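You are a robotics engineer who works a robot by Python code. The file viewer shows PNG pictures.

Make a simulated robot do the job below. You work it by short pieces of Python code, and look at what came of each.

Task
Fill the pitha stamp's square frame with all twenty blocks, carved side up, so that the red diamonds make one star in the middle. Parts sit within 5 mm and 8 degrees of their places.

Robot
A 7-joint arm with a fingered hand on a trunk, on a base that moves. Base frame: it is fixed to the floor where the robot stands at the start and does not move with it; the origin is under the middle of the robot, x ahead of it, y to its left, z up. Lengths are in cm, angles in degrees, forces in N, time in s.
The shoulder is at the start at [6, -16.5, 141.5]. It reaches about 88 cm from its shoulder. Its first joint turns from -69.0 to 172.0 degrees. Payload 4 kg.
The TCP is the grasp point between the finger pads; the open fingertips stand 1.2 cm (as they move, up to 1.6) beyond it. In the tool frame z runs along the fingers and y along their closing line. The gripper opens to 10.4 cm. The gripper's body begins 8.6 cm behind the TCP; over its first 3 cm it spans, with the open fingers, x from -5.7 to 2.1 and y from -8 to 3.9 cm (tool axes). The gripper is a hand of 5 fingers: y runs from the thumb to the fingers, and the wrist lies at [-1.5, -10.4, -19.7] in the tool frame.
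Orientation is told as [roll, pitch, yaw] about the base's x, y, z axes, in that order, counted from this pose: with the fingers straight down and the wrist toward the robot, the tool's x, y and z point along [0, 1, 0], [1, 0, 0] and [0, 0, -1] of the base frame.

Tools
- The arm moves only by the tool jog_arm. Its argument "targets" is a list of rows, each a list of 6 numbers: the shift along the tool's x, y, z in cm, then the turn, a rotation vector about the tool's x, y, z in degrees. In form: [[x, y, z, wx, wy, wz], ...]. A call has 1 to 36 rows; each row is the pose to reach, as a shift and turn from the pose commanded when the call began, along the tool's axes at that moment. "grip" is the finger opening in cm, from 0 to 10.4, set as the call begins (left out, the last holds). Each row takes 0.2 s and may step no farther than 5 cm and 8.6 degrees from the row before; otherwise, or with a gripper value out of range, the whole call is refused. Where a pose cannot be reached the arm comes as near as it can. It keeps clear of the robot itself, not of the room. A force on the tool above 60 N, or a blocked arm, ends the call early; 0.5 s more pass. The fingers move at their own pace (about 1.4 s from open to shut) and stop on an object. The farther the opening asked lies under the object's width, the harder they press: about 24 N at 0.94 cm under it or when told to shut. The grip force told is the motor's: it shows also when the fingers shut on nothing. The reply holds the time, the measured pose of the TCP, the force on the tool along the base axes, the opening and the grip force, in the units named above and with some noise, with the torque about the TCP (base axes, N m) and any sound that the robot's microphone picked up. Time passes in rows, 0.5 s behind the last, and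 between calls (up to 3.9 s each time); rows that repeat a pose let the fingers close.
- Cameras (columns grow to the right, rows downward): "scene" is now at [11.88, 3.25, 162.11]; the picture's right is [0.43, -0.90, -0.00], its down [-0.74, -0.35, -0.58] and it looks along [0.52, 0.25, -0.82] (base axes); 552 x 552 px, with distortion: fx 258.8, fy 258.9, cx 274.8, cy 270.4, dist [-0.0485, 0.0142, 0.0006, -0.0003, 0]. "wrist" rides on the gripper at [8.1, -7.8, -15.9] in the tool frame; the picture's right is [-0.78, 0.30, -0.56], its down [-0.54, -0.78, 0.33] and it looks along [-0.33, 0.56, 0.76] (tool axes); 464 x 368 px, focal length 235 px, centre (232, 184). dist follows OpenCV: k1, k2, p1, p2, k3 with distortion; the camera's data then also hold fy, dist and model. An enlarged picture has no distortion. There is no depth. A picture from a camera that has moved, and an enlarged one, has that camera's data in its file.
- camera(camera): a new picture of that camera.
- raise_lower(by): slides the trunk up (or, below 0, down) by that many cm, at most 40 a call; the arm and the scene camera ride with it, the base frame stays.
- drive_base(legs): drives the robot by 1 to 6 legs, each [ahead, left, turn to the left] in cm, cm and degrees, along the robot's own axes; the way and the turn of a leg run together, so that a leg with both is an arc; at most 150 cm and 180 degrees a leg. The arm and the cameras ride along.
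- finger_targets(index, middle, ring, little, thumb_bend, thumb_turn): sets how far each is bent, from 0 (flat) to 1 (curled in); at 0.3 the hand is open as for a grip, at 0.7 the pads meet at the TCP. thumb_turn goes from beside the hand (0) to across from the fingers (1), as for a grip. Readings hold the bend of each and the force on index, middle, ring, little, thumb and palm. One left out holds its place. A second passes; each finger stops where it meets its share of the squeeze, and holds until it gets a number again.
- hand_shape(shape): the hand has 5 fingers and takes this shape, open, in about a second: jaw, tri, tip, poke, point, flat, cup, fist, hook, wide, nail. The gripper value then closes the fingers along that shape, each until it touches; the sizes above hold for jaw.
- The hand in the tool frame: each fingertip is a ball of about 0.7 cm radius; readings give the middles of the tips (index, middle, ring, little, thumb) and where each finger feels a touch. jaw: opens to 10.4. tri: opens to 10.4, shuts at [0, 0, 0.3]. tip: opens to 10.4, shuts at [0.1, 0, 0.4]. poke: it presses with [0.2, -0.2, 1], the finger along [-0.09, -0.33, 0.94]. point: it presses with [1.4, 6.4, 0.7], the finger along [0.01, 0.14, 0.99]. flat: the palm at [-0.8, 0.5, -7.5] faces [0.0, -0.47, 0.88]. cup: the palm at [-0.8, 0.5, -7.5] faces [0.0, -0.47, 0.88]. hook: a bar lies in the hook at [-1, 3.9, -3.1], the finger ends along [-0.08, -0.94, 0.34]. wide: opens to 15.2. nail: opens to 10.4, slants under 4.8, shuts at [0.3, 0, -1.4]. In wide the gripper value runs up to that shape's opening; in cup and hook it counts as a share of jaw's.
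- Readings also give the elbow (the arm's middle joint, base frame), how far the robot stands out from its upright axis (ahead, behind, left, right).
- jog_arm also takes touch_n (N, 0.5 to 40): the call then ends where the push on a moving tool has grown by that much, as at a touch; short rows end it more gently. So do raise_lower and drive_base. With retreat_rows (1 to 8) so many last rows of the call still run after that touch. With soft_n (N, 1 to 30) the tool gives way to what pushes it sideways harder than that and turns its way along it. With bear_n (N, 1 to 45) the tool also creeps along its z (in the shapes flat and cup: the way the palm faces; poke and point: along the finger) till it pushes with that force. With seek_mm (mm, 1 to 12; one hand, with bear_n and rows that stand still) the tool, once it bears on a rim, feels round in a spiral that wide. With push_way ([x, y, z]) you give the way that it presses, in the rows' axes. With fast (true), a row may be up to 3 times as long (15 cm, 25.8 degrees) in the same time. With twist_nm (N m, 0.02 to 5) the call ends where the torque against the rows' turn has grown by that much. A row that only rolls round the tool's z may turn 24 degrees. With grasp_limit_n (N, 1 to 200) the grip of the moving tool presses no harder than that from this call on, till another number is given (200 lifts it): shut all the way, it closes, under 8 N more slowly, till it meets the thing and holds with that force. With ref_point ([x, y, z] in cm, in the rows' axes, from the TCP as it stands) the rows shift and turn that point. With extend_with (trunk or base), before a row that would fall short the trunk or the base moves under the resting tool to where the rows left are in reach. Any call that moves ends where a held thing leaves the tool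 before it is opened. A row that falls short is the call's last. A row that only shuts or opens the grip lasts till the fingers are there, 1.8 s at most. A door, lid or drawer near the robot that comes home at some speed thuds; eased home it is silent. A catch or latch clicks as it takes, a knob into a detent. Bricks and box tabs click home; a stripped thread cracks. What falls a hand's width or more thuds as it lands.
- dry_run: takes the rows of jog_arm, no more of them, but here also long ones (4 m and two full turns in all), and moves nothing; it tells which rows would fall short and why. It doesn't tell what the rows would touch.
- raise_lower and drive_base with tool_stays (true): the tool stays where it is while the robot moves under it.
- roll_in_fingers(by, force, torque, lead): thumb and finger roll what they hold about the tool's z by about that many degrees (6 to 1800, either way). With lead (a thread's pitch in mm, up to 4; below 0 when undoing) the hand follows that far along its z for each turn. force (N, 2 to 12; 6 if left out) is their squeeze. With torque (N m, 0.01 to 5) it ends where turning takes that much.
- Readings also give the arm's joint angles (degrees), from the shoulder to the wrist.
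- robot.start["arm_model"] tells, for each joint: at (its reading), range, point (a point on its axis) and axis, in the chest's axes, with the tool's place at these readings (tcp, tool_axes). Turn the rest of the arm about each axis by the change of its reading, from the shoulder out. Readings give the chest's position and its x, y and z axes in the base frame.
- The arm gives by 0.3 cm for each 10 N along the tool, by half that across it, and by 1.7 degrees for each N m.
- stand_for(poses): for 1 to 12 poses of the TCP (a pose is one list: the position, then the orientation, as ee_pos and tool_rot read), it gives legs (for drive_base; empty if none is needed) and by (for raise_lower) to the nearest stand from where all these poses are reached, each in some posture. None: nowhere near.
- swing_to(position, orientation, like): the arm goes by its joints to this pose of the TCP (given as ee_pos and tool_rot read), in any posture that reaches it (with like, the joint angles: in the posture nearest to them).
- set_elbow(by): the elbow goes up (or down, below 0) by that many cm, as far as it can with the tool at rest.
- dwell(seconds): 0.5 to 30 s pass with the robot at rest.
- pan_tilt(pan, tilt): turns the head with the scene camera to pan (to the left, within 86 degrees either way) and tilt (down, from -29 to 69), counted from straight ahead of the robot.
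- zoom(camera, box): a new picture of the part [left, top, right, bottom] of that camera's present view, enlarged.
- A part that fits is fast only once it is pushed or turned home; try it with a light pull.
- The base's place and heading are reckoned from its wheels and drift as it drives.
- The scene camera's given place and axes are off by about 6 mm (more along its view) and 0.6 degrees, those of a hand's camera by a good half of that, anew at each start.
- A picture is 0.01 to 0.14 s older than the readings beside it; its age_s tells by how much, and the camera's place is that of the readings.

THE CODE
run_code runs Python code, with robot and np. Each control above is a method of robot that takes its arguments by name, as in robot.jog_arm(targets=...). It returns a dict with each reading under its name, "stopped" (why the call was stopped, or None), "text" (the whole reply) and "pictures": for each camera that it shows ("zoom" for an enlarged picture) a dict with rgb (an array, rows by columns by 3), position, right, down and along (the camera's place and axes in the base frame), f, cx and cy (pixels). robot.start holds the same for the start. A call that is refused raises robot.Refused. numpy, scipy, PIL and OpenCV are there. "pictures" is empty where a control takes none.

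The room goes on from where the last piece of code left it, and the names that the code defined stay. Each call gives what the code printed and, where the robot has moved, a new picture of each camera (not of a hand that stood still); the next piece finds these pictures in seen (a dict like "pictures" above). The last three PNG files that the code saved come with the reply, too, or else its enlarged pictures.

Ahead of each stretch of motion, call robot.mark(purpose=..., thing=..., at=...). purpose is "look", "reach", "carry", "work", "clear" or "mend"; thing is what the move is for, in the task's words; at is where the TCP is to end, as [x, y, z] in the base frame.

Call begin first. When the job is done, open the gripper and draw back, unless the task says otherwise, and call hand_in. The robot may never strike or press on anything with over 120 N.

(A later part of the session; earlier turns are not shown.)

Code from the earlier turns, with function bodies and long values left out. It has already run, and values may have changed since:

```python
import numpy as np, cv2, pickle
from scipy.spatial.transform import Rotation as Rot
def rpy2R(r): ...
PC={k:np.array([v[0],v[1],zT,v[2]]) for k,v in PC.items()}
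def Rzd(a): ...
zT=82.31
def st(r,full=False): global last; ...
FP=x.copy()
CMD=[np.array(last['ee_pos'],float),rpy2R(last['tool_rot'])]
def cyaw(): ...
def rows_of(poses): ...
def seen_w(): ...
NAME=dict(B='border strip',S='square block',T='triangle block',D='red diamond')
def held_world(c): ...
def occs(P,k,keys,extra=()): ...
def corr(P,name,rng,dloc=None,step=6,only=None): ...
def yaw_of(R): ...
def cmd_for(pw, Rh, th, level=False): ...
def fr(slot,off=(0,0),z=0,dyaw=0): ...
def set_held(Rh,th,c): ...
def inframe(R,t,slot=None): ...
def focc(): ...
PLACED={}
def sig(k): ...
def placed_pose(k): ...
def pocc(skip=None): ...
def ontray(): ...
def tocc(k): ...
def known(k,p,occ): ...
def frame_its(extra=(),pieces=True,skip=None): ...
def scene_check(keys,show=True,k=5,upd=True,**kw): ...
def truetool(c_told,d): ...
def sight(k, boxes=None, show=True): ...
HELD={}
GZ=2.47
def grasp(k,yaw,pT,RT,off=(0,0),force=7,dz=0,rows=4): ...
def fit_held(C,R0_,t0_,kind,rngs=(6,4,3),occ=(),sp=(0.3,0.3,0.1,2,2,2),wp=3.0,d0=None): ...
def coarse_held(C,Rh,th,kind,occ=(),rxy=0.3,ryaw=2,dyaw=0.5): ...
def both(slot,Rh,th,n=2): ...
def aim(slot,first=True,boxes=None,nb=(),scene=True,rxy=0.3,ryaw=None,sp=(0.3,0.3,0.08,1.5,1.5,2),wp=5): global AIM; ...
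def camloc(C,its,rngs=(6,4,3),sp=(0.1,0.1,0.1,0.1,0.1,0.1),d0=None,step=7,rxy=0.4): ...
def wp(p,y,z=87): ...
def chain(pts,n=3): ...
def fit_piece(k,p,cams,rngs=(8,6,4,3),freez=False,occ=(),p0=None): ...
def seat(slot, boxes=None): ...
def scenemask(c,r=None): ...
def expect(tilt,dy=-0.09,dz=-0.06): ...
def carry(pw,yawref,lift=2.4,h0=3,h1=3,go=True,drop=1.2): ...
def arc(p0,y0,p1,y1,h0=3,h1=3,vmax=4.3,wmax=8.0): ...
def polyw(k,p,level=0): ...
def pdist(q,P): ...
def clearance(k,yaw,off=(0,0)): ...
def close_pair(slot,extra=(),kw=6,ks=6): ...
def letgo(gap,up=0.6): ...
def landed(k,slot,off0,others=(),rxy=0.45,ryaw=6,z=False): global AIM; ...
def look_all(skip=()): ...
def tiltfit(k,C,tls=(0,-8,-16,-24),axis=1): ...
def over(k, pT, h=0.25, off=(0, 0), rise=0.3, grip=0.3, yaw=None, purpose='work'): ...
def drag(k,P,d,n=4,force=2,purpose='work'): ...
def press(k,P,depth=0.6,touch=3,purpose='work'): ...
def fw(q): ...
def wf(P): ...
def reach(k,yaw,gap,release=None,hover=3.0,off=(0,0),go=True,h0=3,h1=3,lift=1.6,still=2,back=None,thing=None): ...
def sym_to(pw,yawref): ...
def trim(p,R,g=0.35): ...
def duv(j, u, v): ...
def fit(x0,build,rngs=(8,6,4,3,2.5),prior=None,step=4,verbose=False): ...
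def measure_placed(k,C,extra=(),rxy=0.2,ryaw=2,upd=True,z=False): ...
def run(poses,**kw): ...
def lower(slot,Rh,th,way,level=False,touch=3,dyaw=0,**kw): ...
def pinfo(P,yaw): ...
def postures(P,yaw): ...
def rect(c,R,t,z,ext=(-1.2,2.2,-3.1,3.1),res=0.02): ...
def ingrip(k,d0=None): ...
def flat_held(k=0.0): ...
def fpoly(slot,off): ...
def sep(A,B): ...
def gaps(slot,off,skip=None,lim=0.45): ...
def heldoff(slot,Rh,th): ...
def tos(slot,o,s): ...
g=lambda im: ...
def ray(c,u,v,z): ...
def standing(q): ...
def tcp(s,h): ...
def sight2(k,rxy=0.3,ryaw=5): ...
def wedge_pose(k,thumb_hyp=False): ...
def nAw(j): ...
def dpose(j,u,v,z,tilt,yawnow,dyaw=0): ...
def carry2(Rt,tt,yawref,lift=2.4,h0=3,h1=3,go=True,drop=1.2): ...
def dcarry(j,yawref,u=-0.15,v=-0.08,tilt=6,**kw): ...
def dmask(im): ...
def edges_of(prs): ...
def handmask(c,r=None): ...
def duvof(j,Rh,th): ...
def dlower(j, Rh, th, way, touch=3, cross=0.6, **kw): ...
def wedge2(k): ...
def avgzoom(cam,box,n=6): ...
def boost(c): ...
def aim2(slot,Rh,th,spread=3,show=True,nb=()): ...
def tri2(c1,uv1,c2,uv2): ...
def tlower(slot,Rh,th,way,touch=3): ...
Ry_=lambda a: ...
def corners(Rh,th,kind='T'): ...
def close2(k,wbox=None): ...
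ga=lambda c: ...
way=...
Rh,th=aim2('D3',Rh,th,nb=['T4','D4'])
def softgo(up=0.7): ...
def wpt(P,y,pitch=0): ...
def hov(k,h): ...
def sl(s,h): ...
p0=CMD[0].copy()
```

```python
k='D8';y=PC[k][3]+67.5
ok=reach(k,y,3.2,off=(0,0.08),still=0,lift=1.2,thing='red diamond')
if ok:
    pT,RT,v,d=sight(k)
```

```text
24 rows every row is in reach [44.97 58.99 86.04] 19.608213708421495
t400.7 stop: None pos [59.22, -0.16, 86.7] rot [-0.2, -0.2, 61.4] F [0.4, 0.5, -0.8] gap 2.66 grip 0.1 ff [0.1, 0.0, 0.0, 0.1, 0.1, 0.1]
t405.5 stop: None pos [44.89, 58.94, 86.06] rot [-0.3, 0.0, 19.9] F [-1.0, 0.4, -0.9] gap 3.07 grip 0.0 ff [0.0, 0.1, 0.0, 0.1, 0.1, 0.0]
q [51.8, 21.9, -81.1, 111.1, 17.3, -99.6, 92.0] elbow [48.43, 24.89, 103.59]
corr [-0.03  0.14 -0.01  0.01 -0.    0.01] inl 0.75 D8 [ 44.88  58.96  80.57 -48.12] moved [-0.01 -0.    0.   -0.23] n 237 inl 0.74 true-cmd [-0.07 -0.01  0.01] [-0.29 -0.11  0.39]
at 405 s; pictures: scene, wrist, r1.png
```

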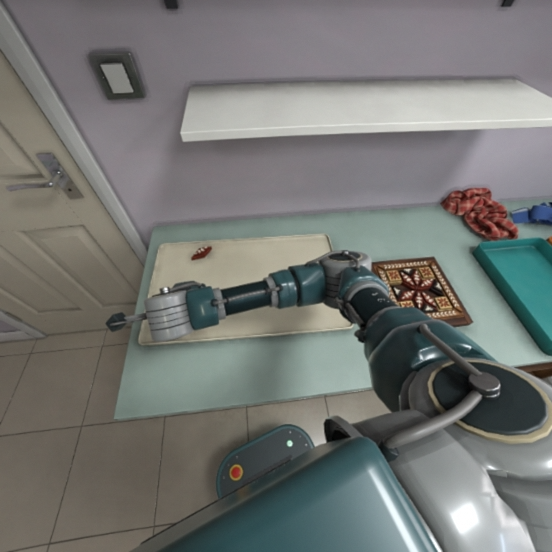

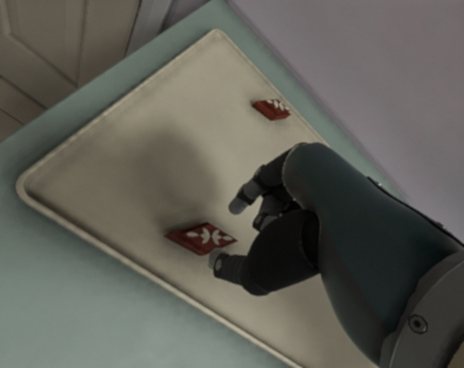

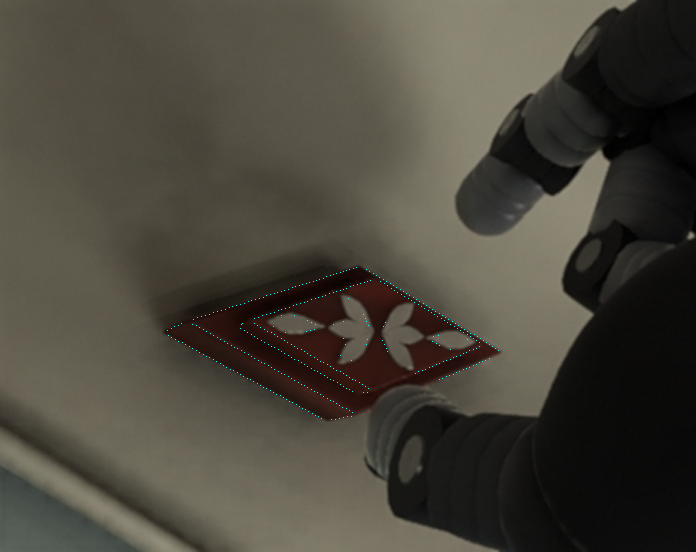

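```python
C=scene_check(['T1','T2','T3','T4','D1','D2','D4','D5','D6','D7','S2','S3'],k=6,rxy=0.12,ryaw=2,upd=False)
k='D8';y=PC[k][3]+67.5;trim(pT,RT)
ok=grasp(k,y,pT,RT,off=(0,0.08),force=7,dz=0.02)
ingrip(k)
if ok and last['grip_force']>6 and last['finger_gap']>1.3 and np.degrees(np.abs(HELD['R'][:2,2]).max())<4:
    ok=dcarry(5,-30,u=-0.15,tilt=5)
    if ok:
        Rh,th=held_world(seen_w());Rh,th=aim2('D5',Rh,th,nb=['T1','D1','D5','S2']);duvof(5,Rh,th)
```

```text
scene corr [ 0.01 -0.02 -0.02 -0.    0.   -0.  ] inl 0.73
T1 Tr off -0.021 -0.039 z 0.000 yaw -1.24 score 7.3 n 108 inl 0.69 
T2 Tl off -0.088 0.005 z 0.000 yaw 0.79 score 7.0 n 99 inl 0.93 
T3 Tf off 0.085 0.232 z 0.000 yaw -0.21 score 7.3 n 65 inl 0.83 
T4 Tn off -0.048 -0.171 z 0.000 yaw -0.49 score 6.8 n 103 inl 0.87 
D1 D4 off -0.047 -0.180 z 0.000 yaw -0.14 score 7.4 n 105 inl 0.95 
D2 D0 off 0.080 0.200 z 0.000 yaw -0.42 score 7.7 n 111 inl 0.81 
D4 D2 off -0.110 0.112 z 0.000 yaw 1.32 score 7.8 n 130 inl 0.88 
D5 D6 off 0.163 -0.098 z 0.000 yaw 0.02 score 7.6 n 129 inl 0.82 
D6 D7 off 0.054 0.132 z 0.000 yaw -0.17 score 7.6 n 106 inl 0.88 
D7 D3 off -0.001 -0.189 z 0.000 yaw 0.05 score 6.9 n 110 inl 0.85 
S2 Snr off -0.047 -0.115 z 0.000 yaw -0.06 score 8.0 n 135 inl 0.94 
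S3 Sfl off 0.085 0.123 z 0.000 yaw -0.02 score 7.6 n 102 inl 0.80 
t406.6 stop: None pos [45.08, 58.95, 83.12] rot [0.1, 0.2, 19.2] F [-0.3, -0.3, 0.0] gap 3.07 grip 0.1 ff [0.0, 0.1, 0.0, 0.0, 0.0, 0.0]
t408.5 stop: None pos [45.09, 58.95, 83.15] rot [0.2, 0.2, 19.2] F [0.7, -0.1, -0.3] gap 1.67 grip 7.1 ff [6.6, 0.1, 0.0, 0.1, 6.6, 0.0]
tips [0.02, 1.5, 0.44] [-0.8, -0.34, -5.7] [0.0, -1.74, 0.3] touch [[0.01, 1.03, 0.43], None, None, None, [0.01, -1.09, 0.28]]
corr [0. 0. 0. 0. 0. 0.] 0.00 piece [44.78 58.95 80.69] vs tray [-0.1  -0.01  0.12] dyaw 0.1 tilt [0.4 2.9] in tool [ 0.02 -0.18  2.47] {'n': 375, 'med': 0.4357277578427646, 'inl': 0.752}
30 rows every row is in reach [62.63 -4.39 86.09] [  0.4    2.07 -30.09]
t414.8 stop: None pos [62.5, -4.51, 86.06] rot [0.6, 1.8, -30.1] F [-0.2, 0.3, -0.4] gap 1.46 grip 7.2 ff [6.5, 0.0, 0.1, 0.0, 6.6, 0.1]
q [32.6, 109.4, -82.9, 109.1, 33.5, -36.6, 111.1] elbow [34.72, -9.89, 131.03] touch [[0.1, 1.0, 0.35], None, None, None, [0.11, -1.11, 0.31]]
   off 0.064 0.183 z 2.355 yaw -0.73 tilt 2.0 -2.7 n 573 inl 0.780 med 0.392
   off 0.064 0.183 z 2.354 yaw -0.73 tilt 2.0 -2.7 n 573 inl 0.780 med 0.390
   off 0.064 0.183 z 2.355 yaw -0.72 tilt 2.0 -2.7 n 573 inl 0.778 med 0.388
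   off 0.064 0.183 z 2.355 yaw -0.73 tilt 2.0 -2.7 n 573 inl 0.777 med 0.393
   off 0.064 0.183 z 2.355 yaw -0.73 tilt 2.0 -2.7 n 572 inl 0.780 med 0.392
held D8 off 0.064 0.183 z 2.355 yaw -0.73 tilt 2.0 -2.7 in tool [ 0.14 -0.18  2.49] [0.2 1.4] loc 0.77 0.83 true-cmd [-0.1  -0.08 -0.03]
T1 Tr off 0.033 -0.084 z 0.000 yaw -0.69 score 4.8 n 197 inl 0.82 
D1 D4 off -0.051 -0.188 z 0.000 yaw -0.11 score 6.1 n 837 inl 0.82 
D5 D6 off 0.184 -0.087 z 0.000 yaw -0.04 score 6.2 n 939 inl 0.74 
S2 Snr off -0.036 -0.117 z 0.000 yaw 0.24 score 7.6 n 294 inl 0.97 
u -0.183 v -0.064 nA -0.084 yaw -0.73 z 2.36 tilt 3.3 cross -0.5 corner z (lead,lead,trail,trail) [2.28 2.24 2.47 2.43] {'Snr': 0.118, 'D4': -0.119, 'D2': 0.232, 'D0': 0.152, 'D6': 0.151, 'Tr': 0.249, 'D7': 0.109, 'D3': -0.031}
at 415 s; pictures: scene, wrist, sc.png, r1.png
```

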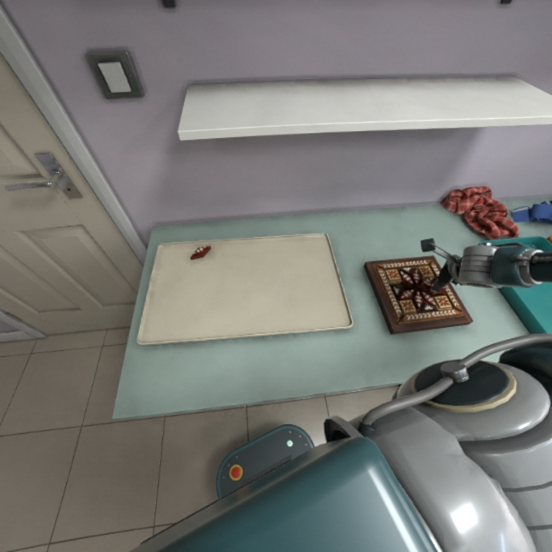

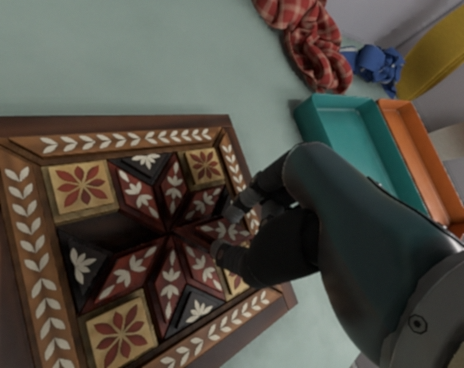

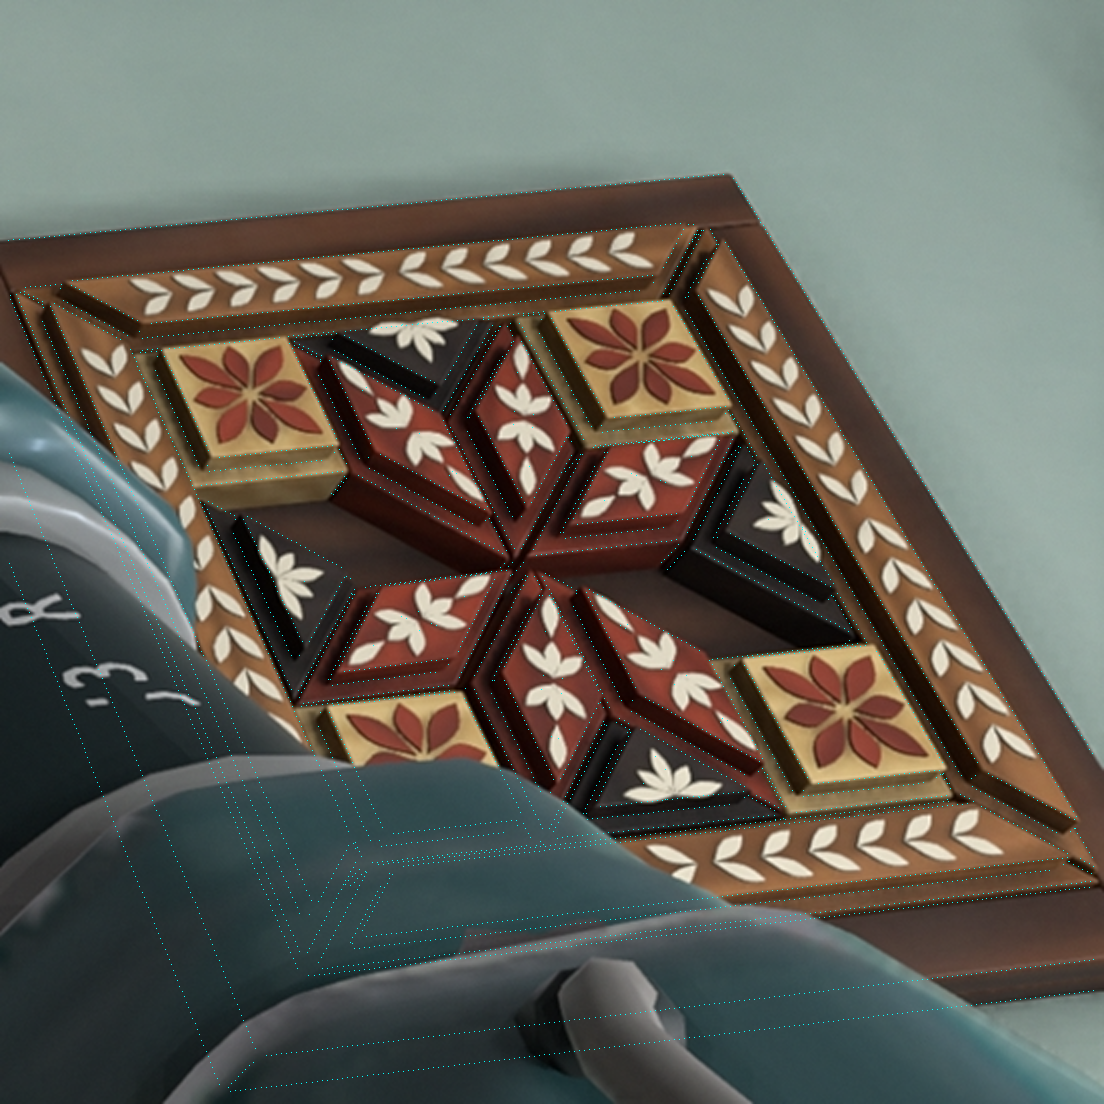

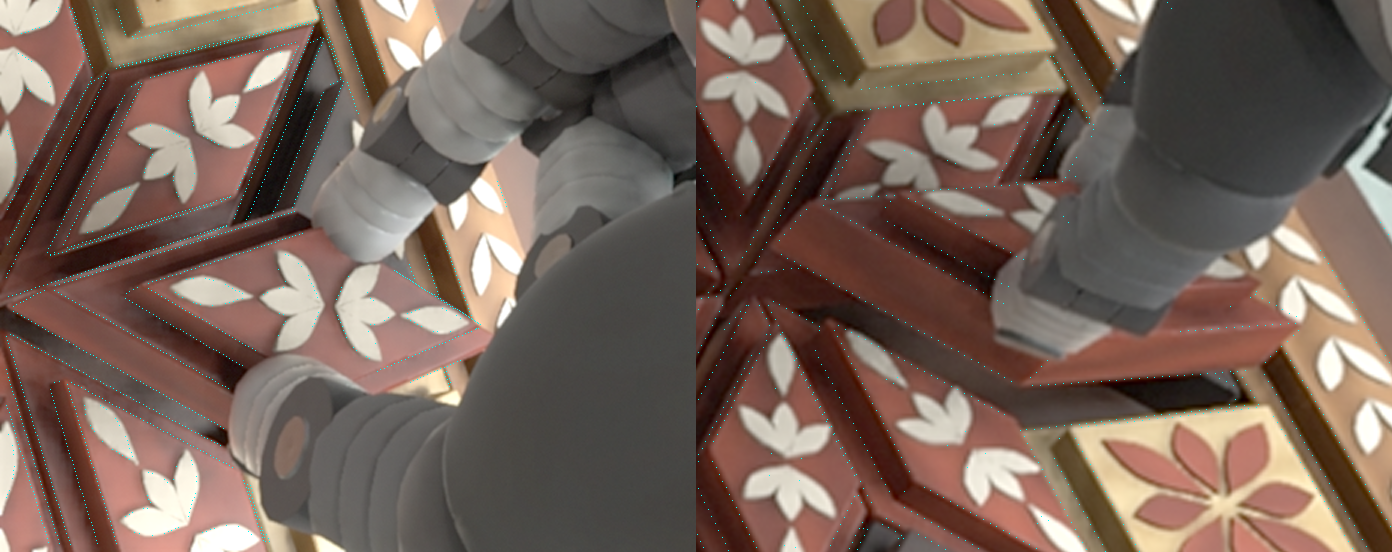

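```python
PLACED['T1']['off']=np.array([-0.005,-0.045,-0.9]);PLACED['T2']['off']=np.array([-0.085,-0.005,0.75]);PLACED['D7']['off']=np.array([-0.01,-0.18,0]);PLACED['D6']['off']=np.array([0.075,0.125,0])
for uv_ in [(-0.2,-0.06),(0.0,-0.12),(0.08,-0.145)]: print(uv_,gaps('D5',duv(5,*uv_),lim=0.3))
r=dlower(5,Rh,th,[(-0.2,-0.06,2.15,4.5),(-0.2,-0.06,1.95,5.7),(-0.2,-0.06,1.8,6.5),(-0.2,-0.06,1.7,6.5)],cross=0.8)
Rh,th=aim2('D5',Rh,th,nb=['D1','D5']);duvof(5,Rh,th)
```

```text
(-0.2, -0.06) {'Snr': 0.159, 'D4': -0.133, 'D2': 0.173, 'D0': 0.143, 'D6': 0.193, 'Tr': 0.158, 'D7': 0.134, 'D3': -0.1}
(0.0, -0.12) {'Br': 0.163, 'Snr': 0.218, 'D4': 0.051, 'D6': 0.133, 'Tr': -0.028, 'D7': 0.176, 'D3': 0.084}
(0.08, -0.145) {'Br': 0.083, 'Snr': 0.243, 'D4': 0.125, 'D6': 0.108, 'Tr': -0.102, 'D7': 0.215, 'D3': 0.158}
t415.9 stop: None pos [62.64, -4.59, 85.34] rot [0.1, 5.7, -29.2] F [-0.4, -0.1, -0.5] gap 1.46 grip 6.6 ff [6.7, 0.1, 0.1, 0.0, 6.6, 0.0]
   off -0.033 0.174 z 1.688 yaw -0.14 tilt 5.9 -4.4 n 570 inl 0.767 med 0.362
   off -0.084 0.219 z 1.725 yaw -0.23 tilt 7.9 -4.9 n 547 inl 0.808 med 0.455
   off -0.020 0.194 z 1.692 yaw -0.60 tilt 6.2 -3.8 n 569 inl 0.733 med 0.432
   off -0.033 0.176 z 1.689 yaw -0.13 tilt 5.9 -4.4 n 568 inl 0.764 med 0.358
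   off -0.033 0.176 z 1.688 yaw -0.13 tilt 5.9 -4.4 n 567 inl 0.760 med 0.369
held D8 off -0.084 0.219 z 1.725 yaw -0.23 tilt 7.9 -4.9 in tool [ 0.11 -0.26  2.44] [2.1 3.4] loc 0.77 0.83 true-cmd [-0.14 -0.12 -0.05]
D1 D4 off -0.055 -0.193 z 0.000 yaw 0.02 score 6.7 n 713 inl 0.80 
D5 D6 off 0.188 -0.092 z 0.000 yaw -0.02 score 6.1 n 984 inl 0.73 
u -0.219 v 0.084 nA -0.215 yaw -0.23 z 1.72 tilt 9.1 cross 2.1 corner z (lead,lead,trail,trail) [1.47 1.62 1.82 1.98] {'Snr': 0.001, 'D4': -0.244, 'D2': 0.109, 'D0': 0.273, 'Tr': 0.286, 'D7': 0.265, 'D3': -0.202}
at 416 s; pictures: scene, wrist, r1.png
```

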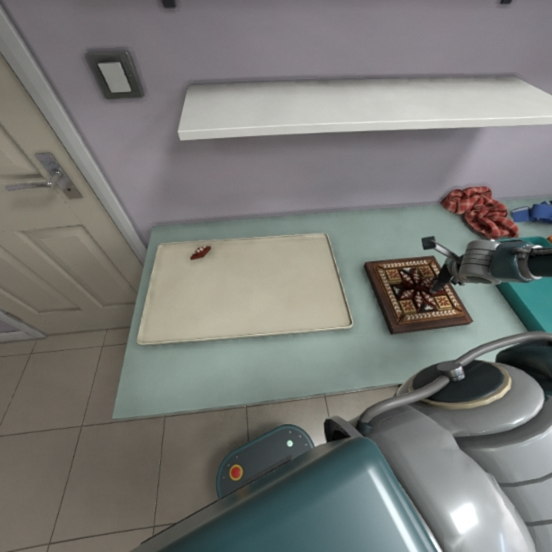

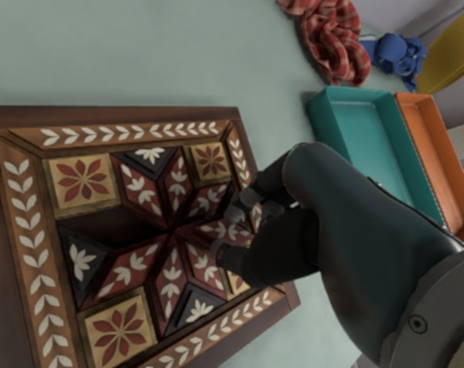

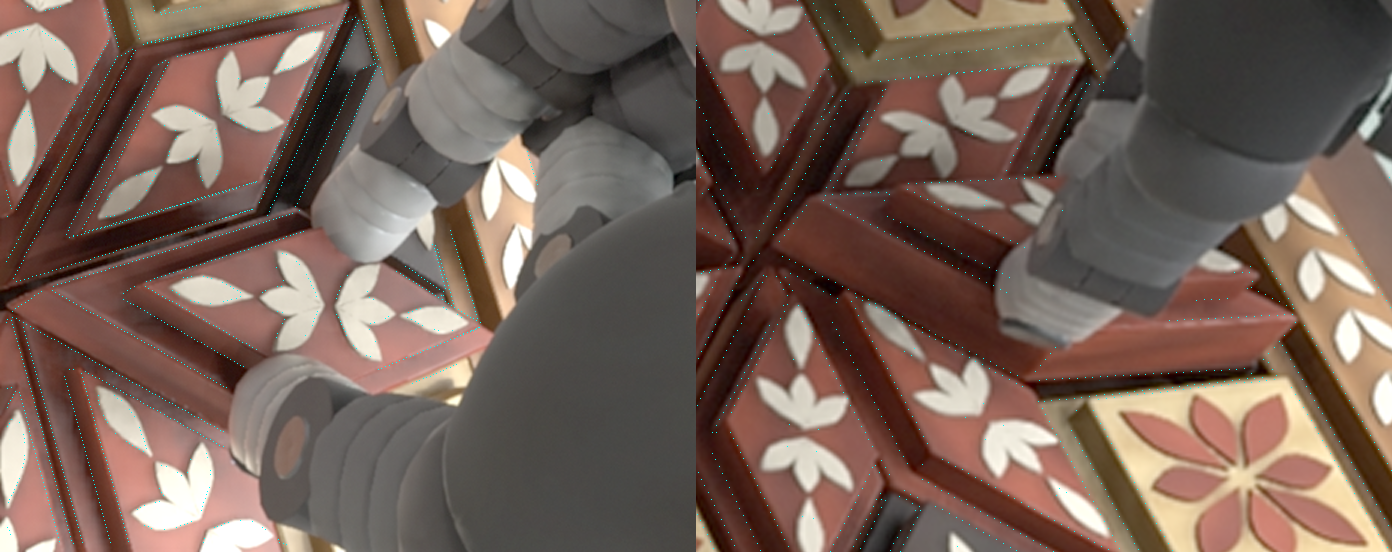

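```python
Rf=Rzd(FP[3]);Rh=Rot.from_rotvec(Rf@np.radians([-0.3,-1.2,0])).as_matrix()@Rh;th=th+Rf@np.array([0.03,-0.027,-0.022]);duvof(5,Rh,th);set_held(Rh,th,AIM['Wt'])
way=[(-0.19,-0.07,1.64,7.5),(-0.18,-0.08,1.52,7.2),(-0.17,-0.09,1.42,7),(-0.05,-0.12,1.39,7),(0.07,-0.15,1.37,6.5),(0.075,-0.15,1.3,5.3),(0.075,-0.15,1.24,4),(0.07,-0.15,1.19,2.7),(0.065,-0.145,1.15,1.3),(0.06,-0.14,1.13,0)]
r=dlower(5,Rh,th,way,cross=0.5)
Rh,th=aim2('D5',Rh,th,nb=['D1','D5']);duvof(5,Rh,th)
```

```text
u -0.192 v 0.054 nA -0.174 yaw -0.20 z 1.70 tilt 8.0 cross 1.5 corner z (lead,lead,trail,trail) [1.48 1.59 1.82 1.92] {'Snr': 0.032, 'D4': -0.204, 'D2': 0.11, 'D0': 0.245, 'Tr': 0.244, 'D7': 0.237, 'D3': -0.164}
t418.3 stop: None pos [62.6, -4.65, 84.94] rot [0.7, -2.6, -29.1] F [-0.9, -0.2, -1.1] gap 1.46 grip 6.7 ff [6.6, 0.1, 0.0, 0.0, 6.6, 0.1]
   off 0.186 -0.038 z 1.279 yaw -0.30 tilt -1.0 0.7 n 545 inl 0.739 med 0.446
   off 0.186 -0.038 z 1.279 yaw -0.24 tilt -1.1 0.6 n 525 inl 0.779 med 0.388
   off 0.196 -0.027 z 1.277 yaw -0.79 tilt -0.5 1.4 n 535 inl 0.766 med 0.371
   off 0.186 -0.039 z 1.277 yaw -0.24 tilt -1.2 0.6 n 531 inl 0.770 med 0.388
   off 0.196 -0.026 z 1.278 yaw -0.79 tilt -0.5 1.4 n 535 inl 0.776 med 0.382
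held D8 off 0.186 -0.038 z 1.279 yaw -0.24 tilt -1.1 0.6 in tool [ 0.15 -0.2   2.43] [0.5 1.3] loc 0.78 0.82 true-cmd [-0.12 -0.09  0.05]
D1 D4 off -0.054 -0.190 z 0.000 yaw 0.04 score 6.0 n 728 inl 0.87 
D5 D6 off 0.179 -0.089 z 0.000 yaw 0.14 score 6.2 n 855 inl 0.72 
u 0.038 v -0.186 nA 0.159 yaw -0.24 z 1.28 tilt -1.3 cross -0.4 corner z (lead,lead,trail,trail) [1.32 1.29 1.27 1.24] {'Br': 0.131, 'Snr': 0.269, 'D4': 0.13, 'D6': 0.04, 'Tr': -0.087, 'D7': 0.15, 'D3': 0.172}
at 418 s; pictures: scene, wrist, r1.png
```

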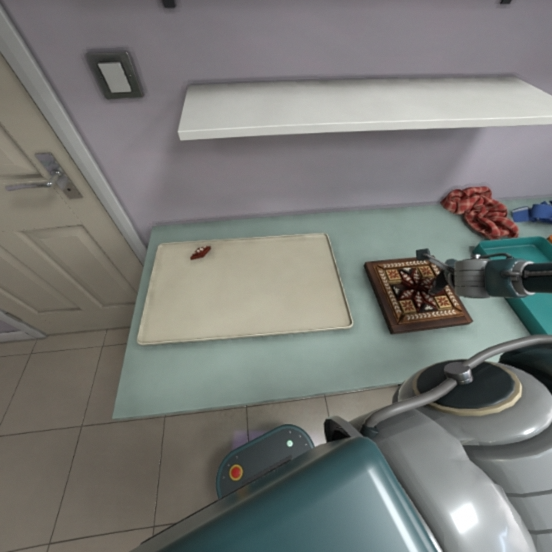

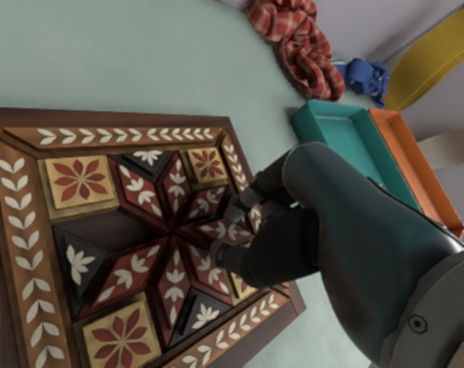

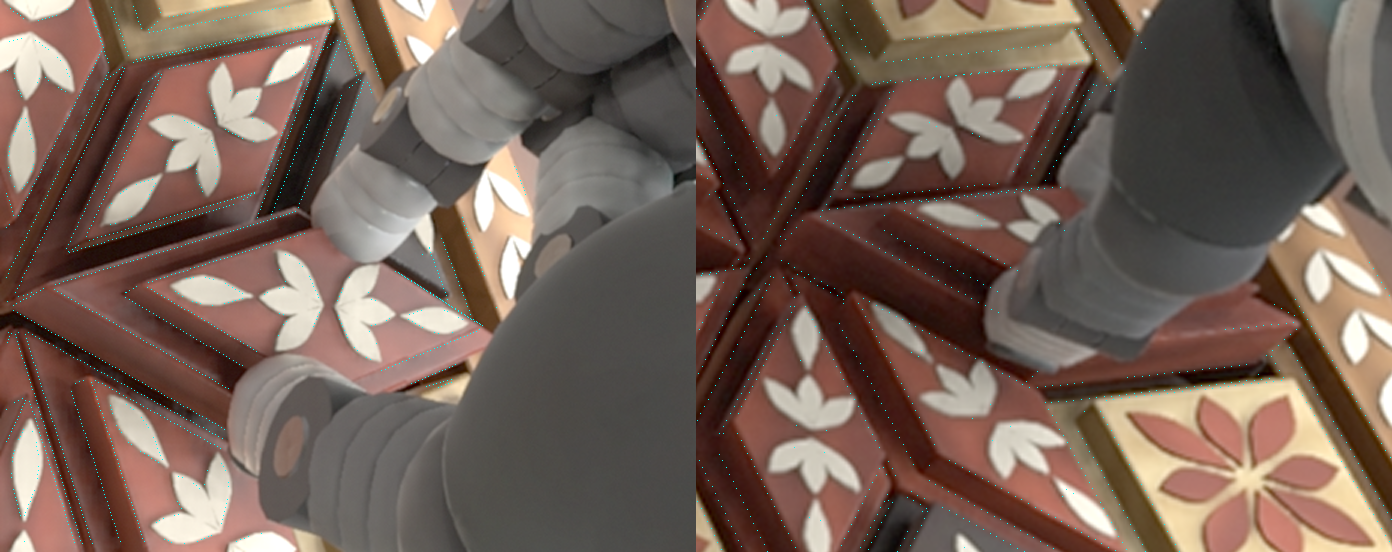

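```python
r=dlower(5,Rh,th,[(0.045,-0.16,1.2,-1.0),(0.045,-0.15,1.14,-1.0)],cross=0.0,touch=2.5)
Rh,th=aim2('D5',Rh,th,nb=['D1','D5']);duvof(5,Rh,th)
```

```text
t419.2 stop: None pos [62.62, -4.66, 84.73] rot [0.8, -2.5, -29.2] F [0.7, 0.0, -0.4] gap 1.51 grip 7.2 ff [6.6, 0.1, 0.1, 0.1, 6.7, 0.0]
   off 0.068 -0.026 z 1.136 yaw 0.81 tilt 0.4 0.1 n 480 inl 0.775 med 0.467
   off 0.066 -0.026 z 1.136 yaw 0.80 tilt 0.5 0.1 n 482 inl 0.772 med 0.495
   off 0.080 -0.038 z 1.120 yaw 0.54 tilt 0.4 0.6 n 486 inl 0.716 med 0.455
   off 0.067 -0.027 z 1.134 yaw 0.80 tilt 0.4 0.1 n 479 inl 0.772 med 0.482
   off 0.069 -0.028 z 1.134 yaw 0.80 tilt 0.3 0.1 n 481 inl 0.773 med 0.463
held D8 off 0.068 -0.026 z 1.136 yaw 0.81 tilt 0.4 0.1 in tool [ 0.14 -0.26  2.37] [1.1 2.8] loc 0.79 0.82 true-cmd [-0.15 -0.12 -0.01]
D1 D4 off -0.052 -0.187 z 0.000 yaw 0.08 score 5.8 n 736 inl 0.85 
D5 D6 off 0.177 -0.093 z 0.000 yaw 0.21 score 6.6 n 971 inl 0.74 
u 0.026 v -0.068 nA 0.066 yaw 0.81 z 1.14 tilt 0.2 cross 0.3 corner z (lead,lead,trail,trail) [1.15 1.13 1.14 1.12] {'Br': 0.117, 'Snr': 0.175, 'D4': -0.001, 'D2': 0.286, 'D6': 0.172, 'Tr': -0.058, 'D7': 0.252, 'D3': 0.018}
at 419 s; pictures: scene, wrist, r1.png
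```

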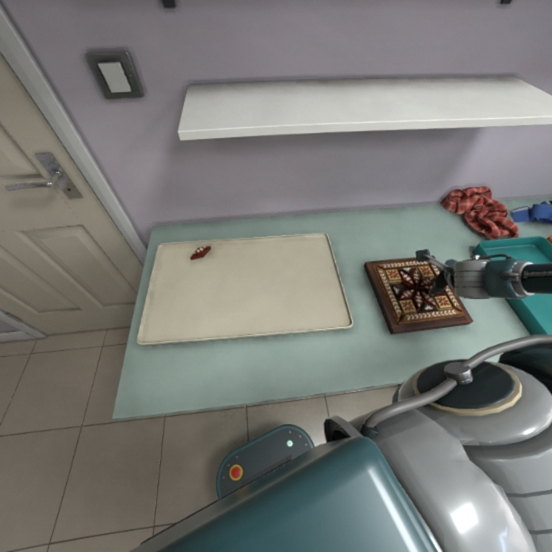

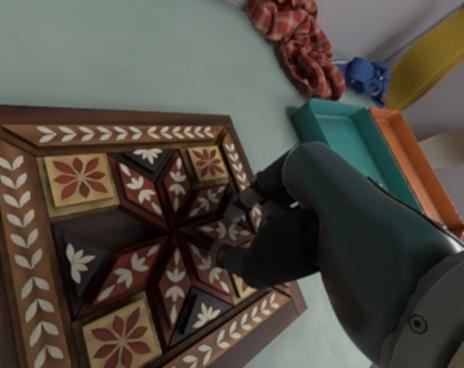

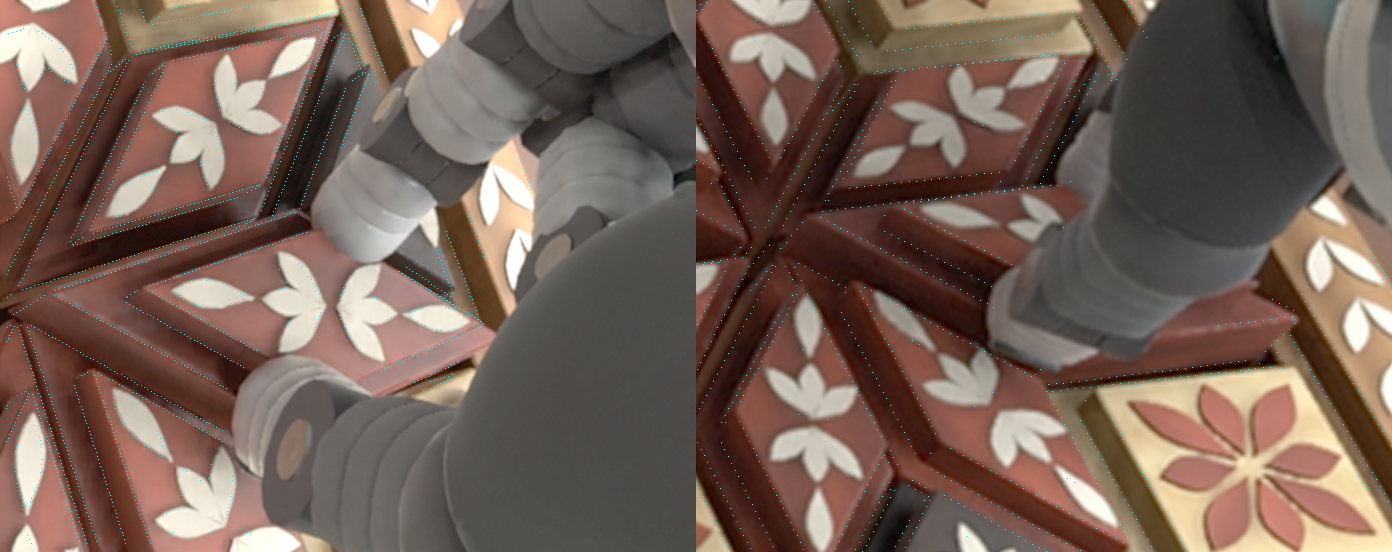

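```python
r=softgo()
pT,RT=landed('D8','D5',duv(5,0.03,-0.08),others=['D5','D1','T1','S2','D7','T2','D4','D2'],z=True)
print(gaps('D5',PLACED['D8']['off'],skip='D8',lim=0.3))
```

```text
t420.5 stop: None pos [62.62, -4.67, 84.74] rot [0.7, -2.5, -29.2] F [-0.6, 0.3, -1.0] gap 2.57 grip 0.0 ff [0.0, 0.0, 0.1, 0.1, 0.0, 0.0]
[0.16, 2.07, 0.4] [-0.14, -2.06, 0.27] [0.63, 1.0, 1.0, 1.0, 0.63, 1.0] [0.59, 1.0, 1.0, 1.0, 0.61, 1.0]
t421.1 stop: None pos [62.54, -4.51, 85.52] rot [0.7, -2.5, -29.2] F [0.2, 0.7, 0.3] gap 2.79 grip 0.1 ff [0.0, 0.0, 0.1, 0.0, 0.0, 0.0]
D8 D5 off 0.082 -0.117 z 0.018 yaw 1.02 score 7.0 n 430 inl 0.84 
D5 D6 off 0.186 -0.093 z 0.000 yaw 0.08 score 6.4 n 910 inl 0.76 
D1 D4 off -0.056 -0.192 z 0.000 yaw 0.27 score 6.3 n 880 inl 0.83 
T1 Tr off 0.084 -0.136 z 0.000 yaw 0.57 score 6.2 n 362 inl 0.86 
S2 Snr off -0.036 -0.117 z 0.000 yaw 0.16 score 7.9 n 219 inl 0.96 
D7 D3 off 0.008 -0.200 z 0.000 yaw 0.16 score 6.5 n 795 inl 0.76 
T2 Tl off -0.098 0.022 z 0.000 yaw 0.03 score 5.7 n 339 inl 0.75 
D4 D2 off -0.087 0.122 z 0.000 yaw 1.36 score 6.5 n 508 inl 0.82 
D2 D0 off 0.075 0.200 z 0.000 yaw -0.06 score 7.8 n 557 inl 0.82 
true-cmd [-0.21 -0.08  0.09] inl 0.78 0.82
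{'Br': 0.021, 'Snr': 0.183, 'D4': 0.07, 'D6': 0.165, 'Tr': 0.049, 'D3': 0.055}
at 421 s; pictures: scene, wrist, r1.png
```

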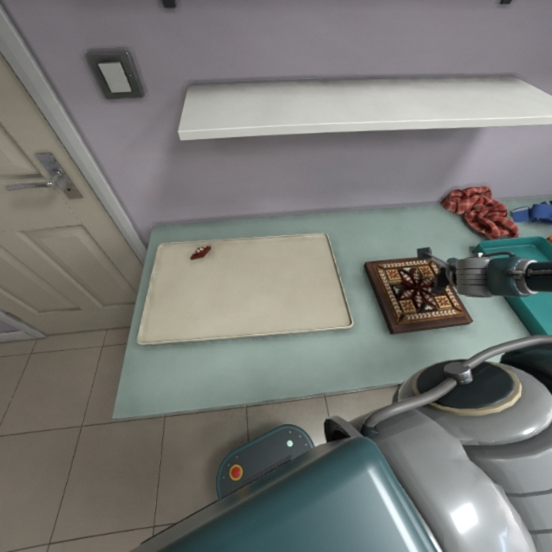

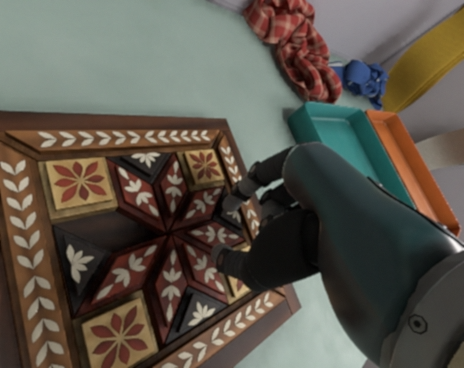

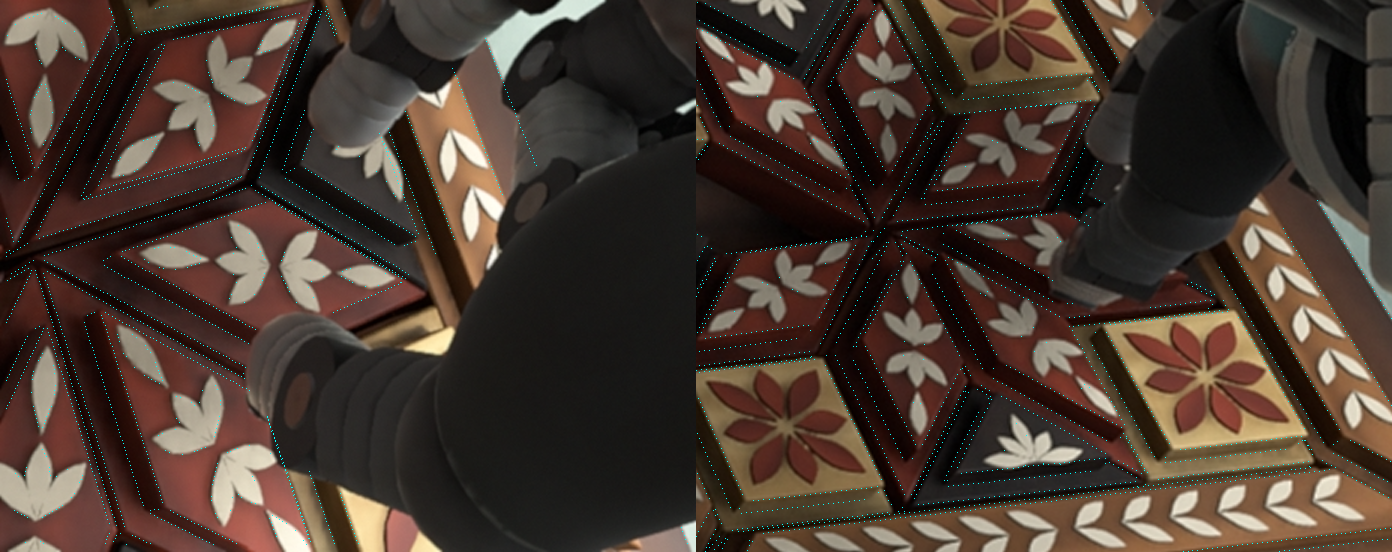

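```python
k='D3';y=PC[k][3]+67.5
ok=reach(k,y,3.2,off=(0,0.08),still=0,lift=1.2,thing='red diamond')
if ok:
    pT,RT,v,d=sight(k)
    C=scene_check(['T2','D2','D4','S3','D8','T1'],k=6,rxy=0.12,ryaw=2,upd=False,show=False)
```

```text
27 rows every row is in reach [67.71 64.37 86.04] 26.5306886616049
t421.9 stop: None pos [62.46, -4.63, 86.48] rot [0.1, 0.2, -28.7] F [0.0, 0.0, 0.4] gap 2.79 grip 0.0 ff [0.0, 0.0, 0.1, 0.0, 0.1, 0.0]
t427.3 stop: None pos [67.7, 64.37, 86.16] rot [0.1, 0.2, 26.4] F [-0.7, 0.5, 0.7] gap 3.08 grip 0.1 ff [0.0, 0.1, 0.0, 0.2, 0.1, 0.0]
q [61.8, 20.6, -72.5, 70.2, 31.5, -66.2, 60.3] elbow [50.97, 27.1, 108.4]
corr [ 0.06 -0.05  0.05 -0.   -0.01  0.  ] inl 0.77 D3 [ 67.62  64.34  80.57 -41.17] moved [-0.02  0.01  0.   -0.2 ] n 236 inl 0.67 true-cmd [-0.02 -0.05  0.12] [ 0.03  0.12 -0.13]
scene corr [ 0.   -0.01 -0.   -0.   -0.   -0.  ] inl 0.87
T2 Tl off -0.104 0.080 z 0.000 yaw -2.40 score 0.9 n 32 inl 0.62 POOR
D2 D0 off 0.073 0.201 z 0.000 yaw -0.42 score 7.8 n 110 inl 0.78 
D4 D2 off -0.142 0.129 z 0.000 yaw 1.43 score 2.3 n 45 inl 0.84 POOR
S3 Sfl off 0.084 0.119 z 0.000 yaw -0.20 score 7.0 n 99 inl 0.82 
D8 D5 off 0.054 -0.137 z 0.000 yaw 0.90 score 7.6 n 134 inl 0.90 
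T1 Tr off 0.077 -0.133 z 0.000 yaw -0.01 score 7.5 n 84 inl 0.83
at 427 s; pictures: scene, wrist, r1.png
```

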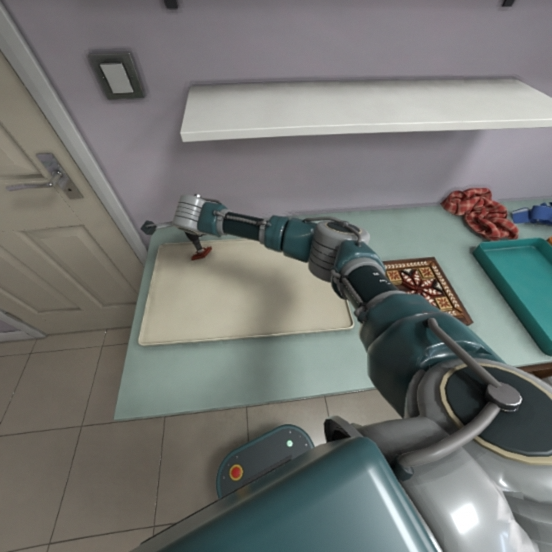

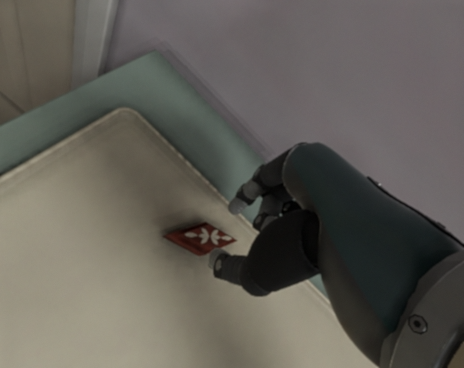

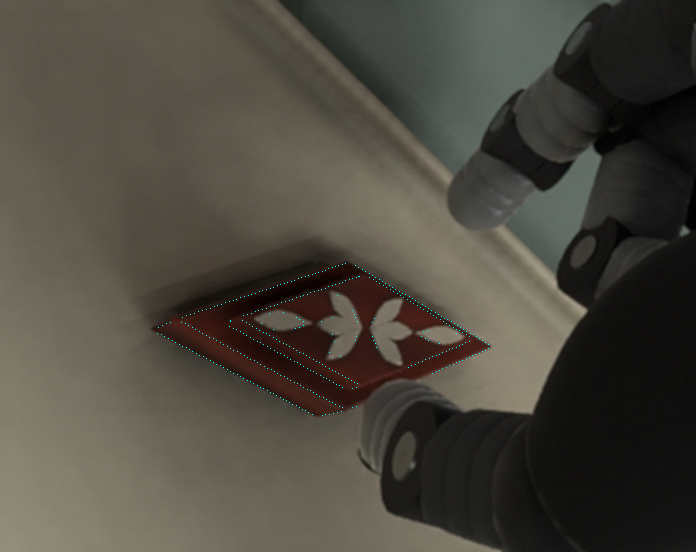

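```python
k='D3';y=PC[k][3]+67.5;trim(pT,RT)
ok=grasp(k,y,pT,RT,off=(0,0.08),force=7,dz=0.03)
ingrip(k,d0=0)
if ok and last['grip_force']>6 and last['finger_gap']>1.3 and np.degrees(np.abs(HELD['R'][:2,2]).max())<4:
    flat_held(0.7)
    ok=dcarry(1,-30,u=-0.15,v=0.0,tilt=6.5,h0=1.5)
    if ok:
        Rh,th=held_world(seen_w());Rh,th=aim2('D1',Rh,th,nb=['T2','D2','D4','S3','B4']);duvof(1,Rh,th)
```

```text
t428.3 stop: None pos [67.64, 64.31, 83.07] rot [0.1, 0.2, 26.4] F [0.1, 0.3, -0.2] gap 3.08 grip 0.0 ff [0.1, 0.0, 0.1, 0.0, 0.0, 0.1]
t430.0 stop: None pos [67.79, 64.28, 83.05] rot [0.1, 0.1, 26.3] F [0.1, -1.1, 1.4] gap 1.23 grip 7.3 ff [8.2, 0.0, 0.0, 0.1, 7.4, 0.1]
tips [0.18, 1.22, 0.5] [-0.9, -0.37, -5.38] [-0.01, -1.71, 0.27] touch [[0.14, 0.84, 0.61], None, None, None, [0.0, -1.36, 0.38]]
corr [0. 0. 0. 0. 0. 0.] 0.00 piece [67.51 64.19 80.55] vs tray [-0.11 -0.15 -0.02] dyaw 0.9 tilt [1.6 2.5] in tool [ 0.01 -0.32  2.47] {'n': 383, 'med': 0.47171960650129574, 'inl': 0.7049608355091384}
at 430 s; pictures: scene, wrist, r1.png
```

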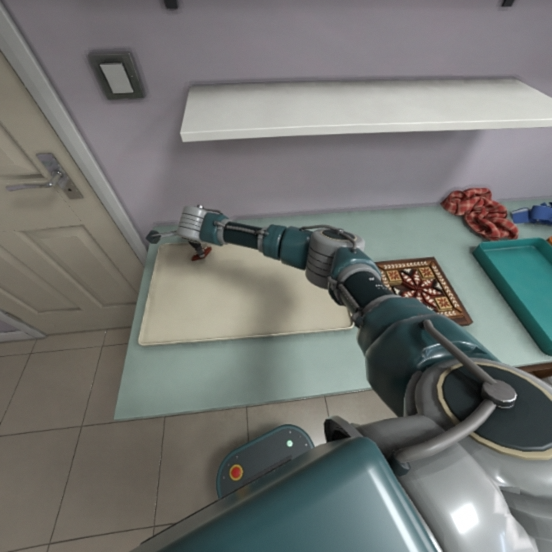

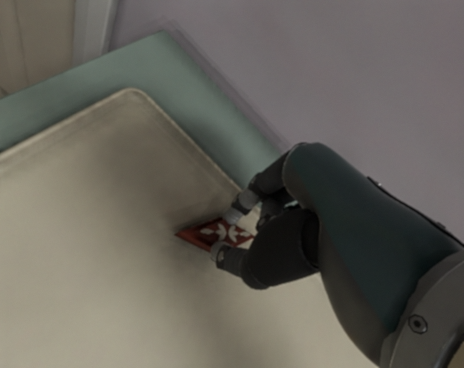

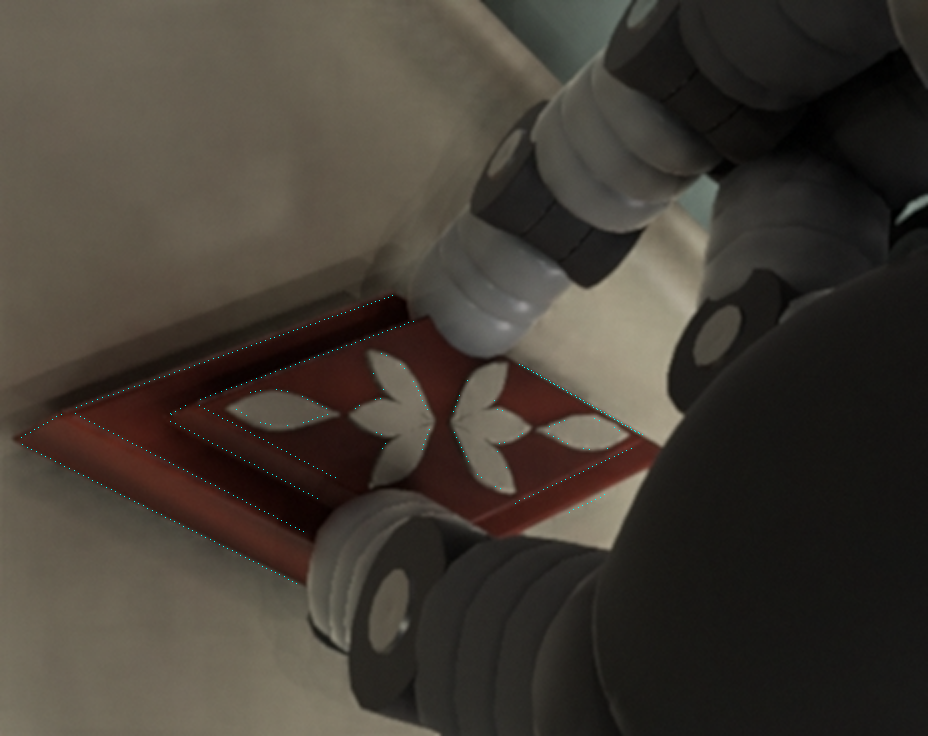

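```python
flat_held(0.7)
ok=dcarry(1,-30,u=-0.15,v=0.0,tilt=6.5,h0=1.5)
if ok:
    Rh,th=held_world(seen_w());Rh,th=aim2('D1',Rh,th,nb=['T2','D2','D4','S3','B4']);duvof(1,Rh,th)
```

```text
29 rows every row is in reach [63.32  3.14 86.12] [  1.2   -8.23 -30.84]
t436.2 stop: None pos [63.3, 3.1, 86.15] rot [0.9, -8.1, -30.9] F [0.2, 0.0, -0.2] gap 1.29 grip 7.4 ff [7.7, 0.0, 0.0, 0.1, 7.3, 0.0]
q [30.3, 101.4, -77.8, 118.8, 17.4, -59.1, 126.4] elbow [37.6, -9.79, 127.47] touch [[0.09, 0.93, 0.5], None, None, None, [0.03, -1.29, 0.25]]
   off -0.084 -0.160 z 2.393 yaw -1.03 tilt -4.2 3.6 n 508 inl 0.772 med 0.379
   off -0.085 -0.161 z 2.391 yaw -1.04 tilt -4.2 3.6 n 511 inl 0.767 med 0.387
   off -0.067 -0.130 z 2.408 yaw -1.46 tilt -3.8 4.1 n 515 inl 0.759 med 0.412
   off -0.084 -0.161 z 2.391 yaw -1.03 tilt -4.2 3.6 n 509 inl 0.774 med 0.375
   off -0.097 -0.152 z 2.410 yaw -1.66 tilt -3.3 4.3 n 520 inl 0.713 med 0.434
held D3 off -0.084 -0.161 z 2.391 yaw -1.03 tilt -4.2 3.6 in tool [ 0.12 -0.33  2.42] [0.3 2.7] loc 0.74 0.80 true-cmd [-0.08 -0.12 -0.06]
T2 Tl off -0.094 0.008 z 0.000 yaw 0.66 score 5.2 n 707 inl 0.76 
D2 D0 off 0.099 0.169 z 0.000 yaw 0.07 score 5.7 n 286 inl 0.81 
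D4 D2 off -0.083 0.104 z 0.000 yaw 1.25 score 6.1 n 384 inl 0.82 
S3 Sfl off 0.121 0.110 z 0.000 yaw -0.53 score 6.3 n 655 inl 0.74 
B4 Bl off 0.099 0.043 z 0.000 yaw 0.07 score 7.1 n 1362 inl 0.78 
u -0.161 v -0.084 nA -0.054 yaw -1.03 z 2.39 tilt 5.5 cross 0.4 corner z (lead,lead,trail,trail) [2.25 2.29 2.5  2.54] {'Sfl': 0.228, 'D4': 0.161, 'D2': -0.065, 'D0': -0.044, 'Tl': 0.173, 'D7': 0.088, 'D3': 0.047, 'D5': 0.157}
at 436 s; pictures: scene, wrist, r1.png
```

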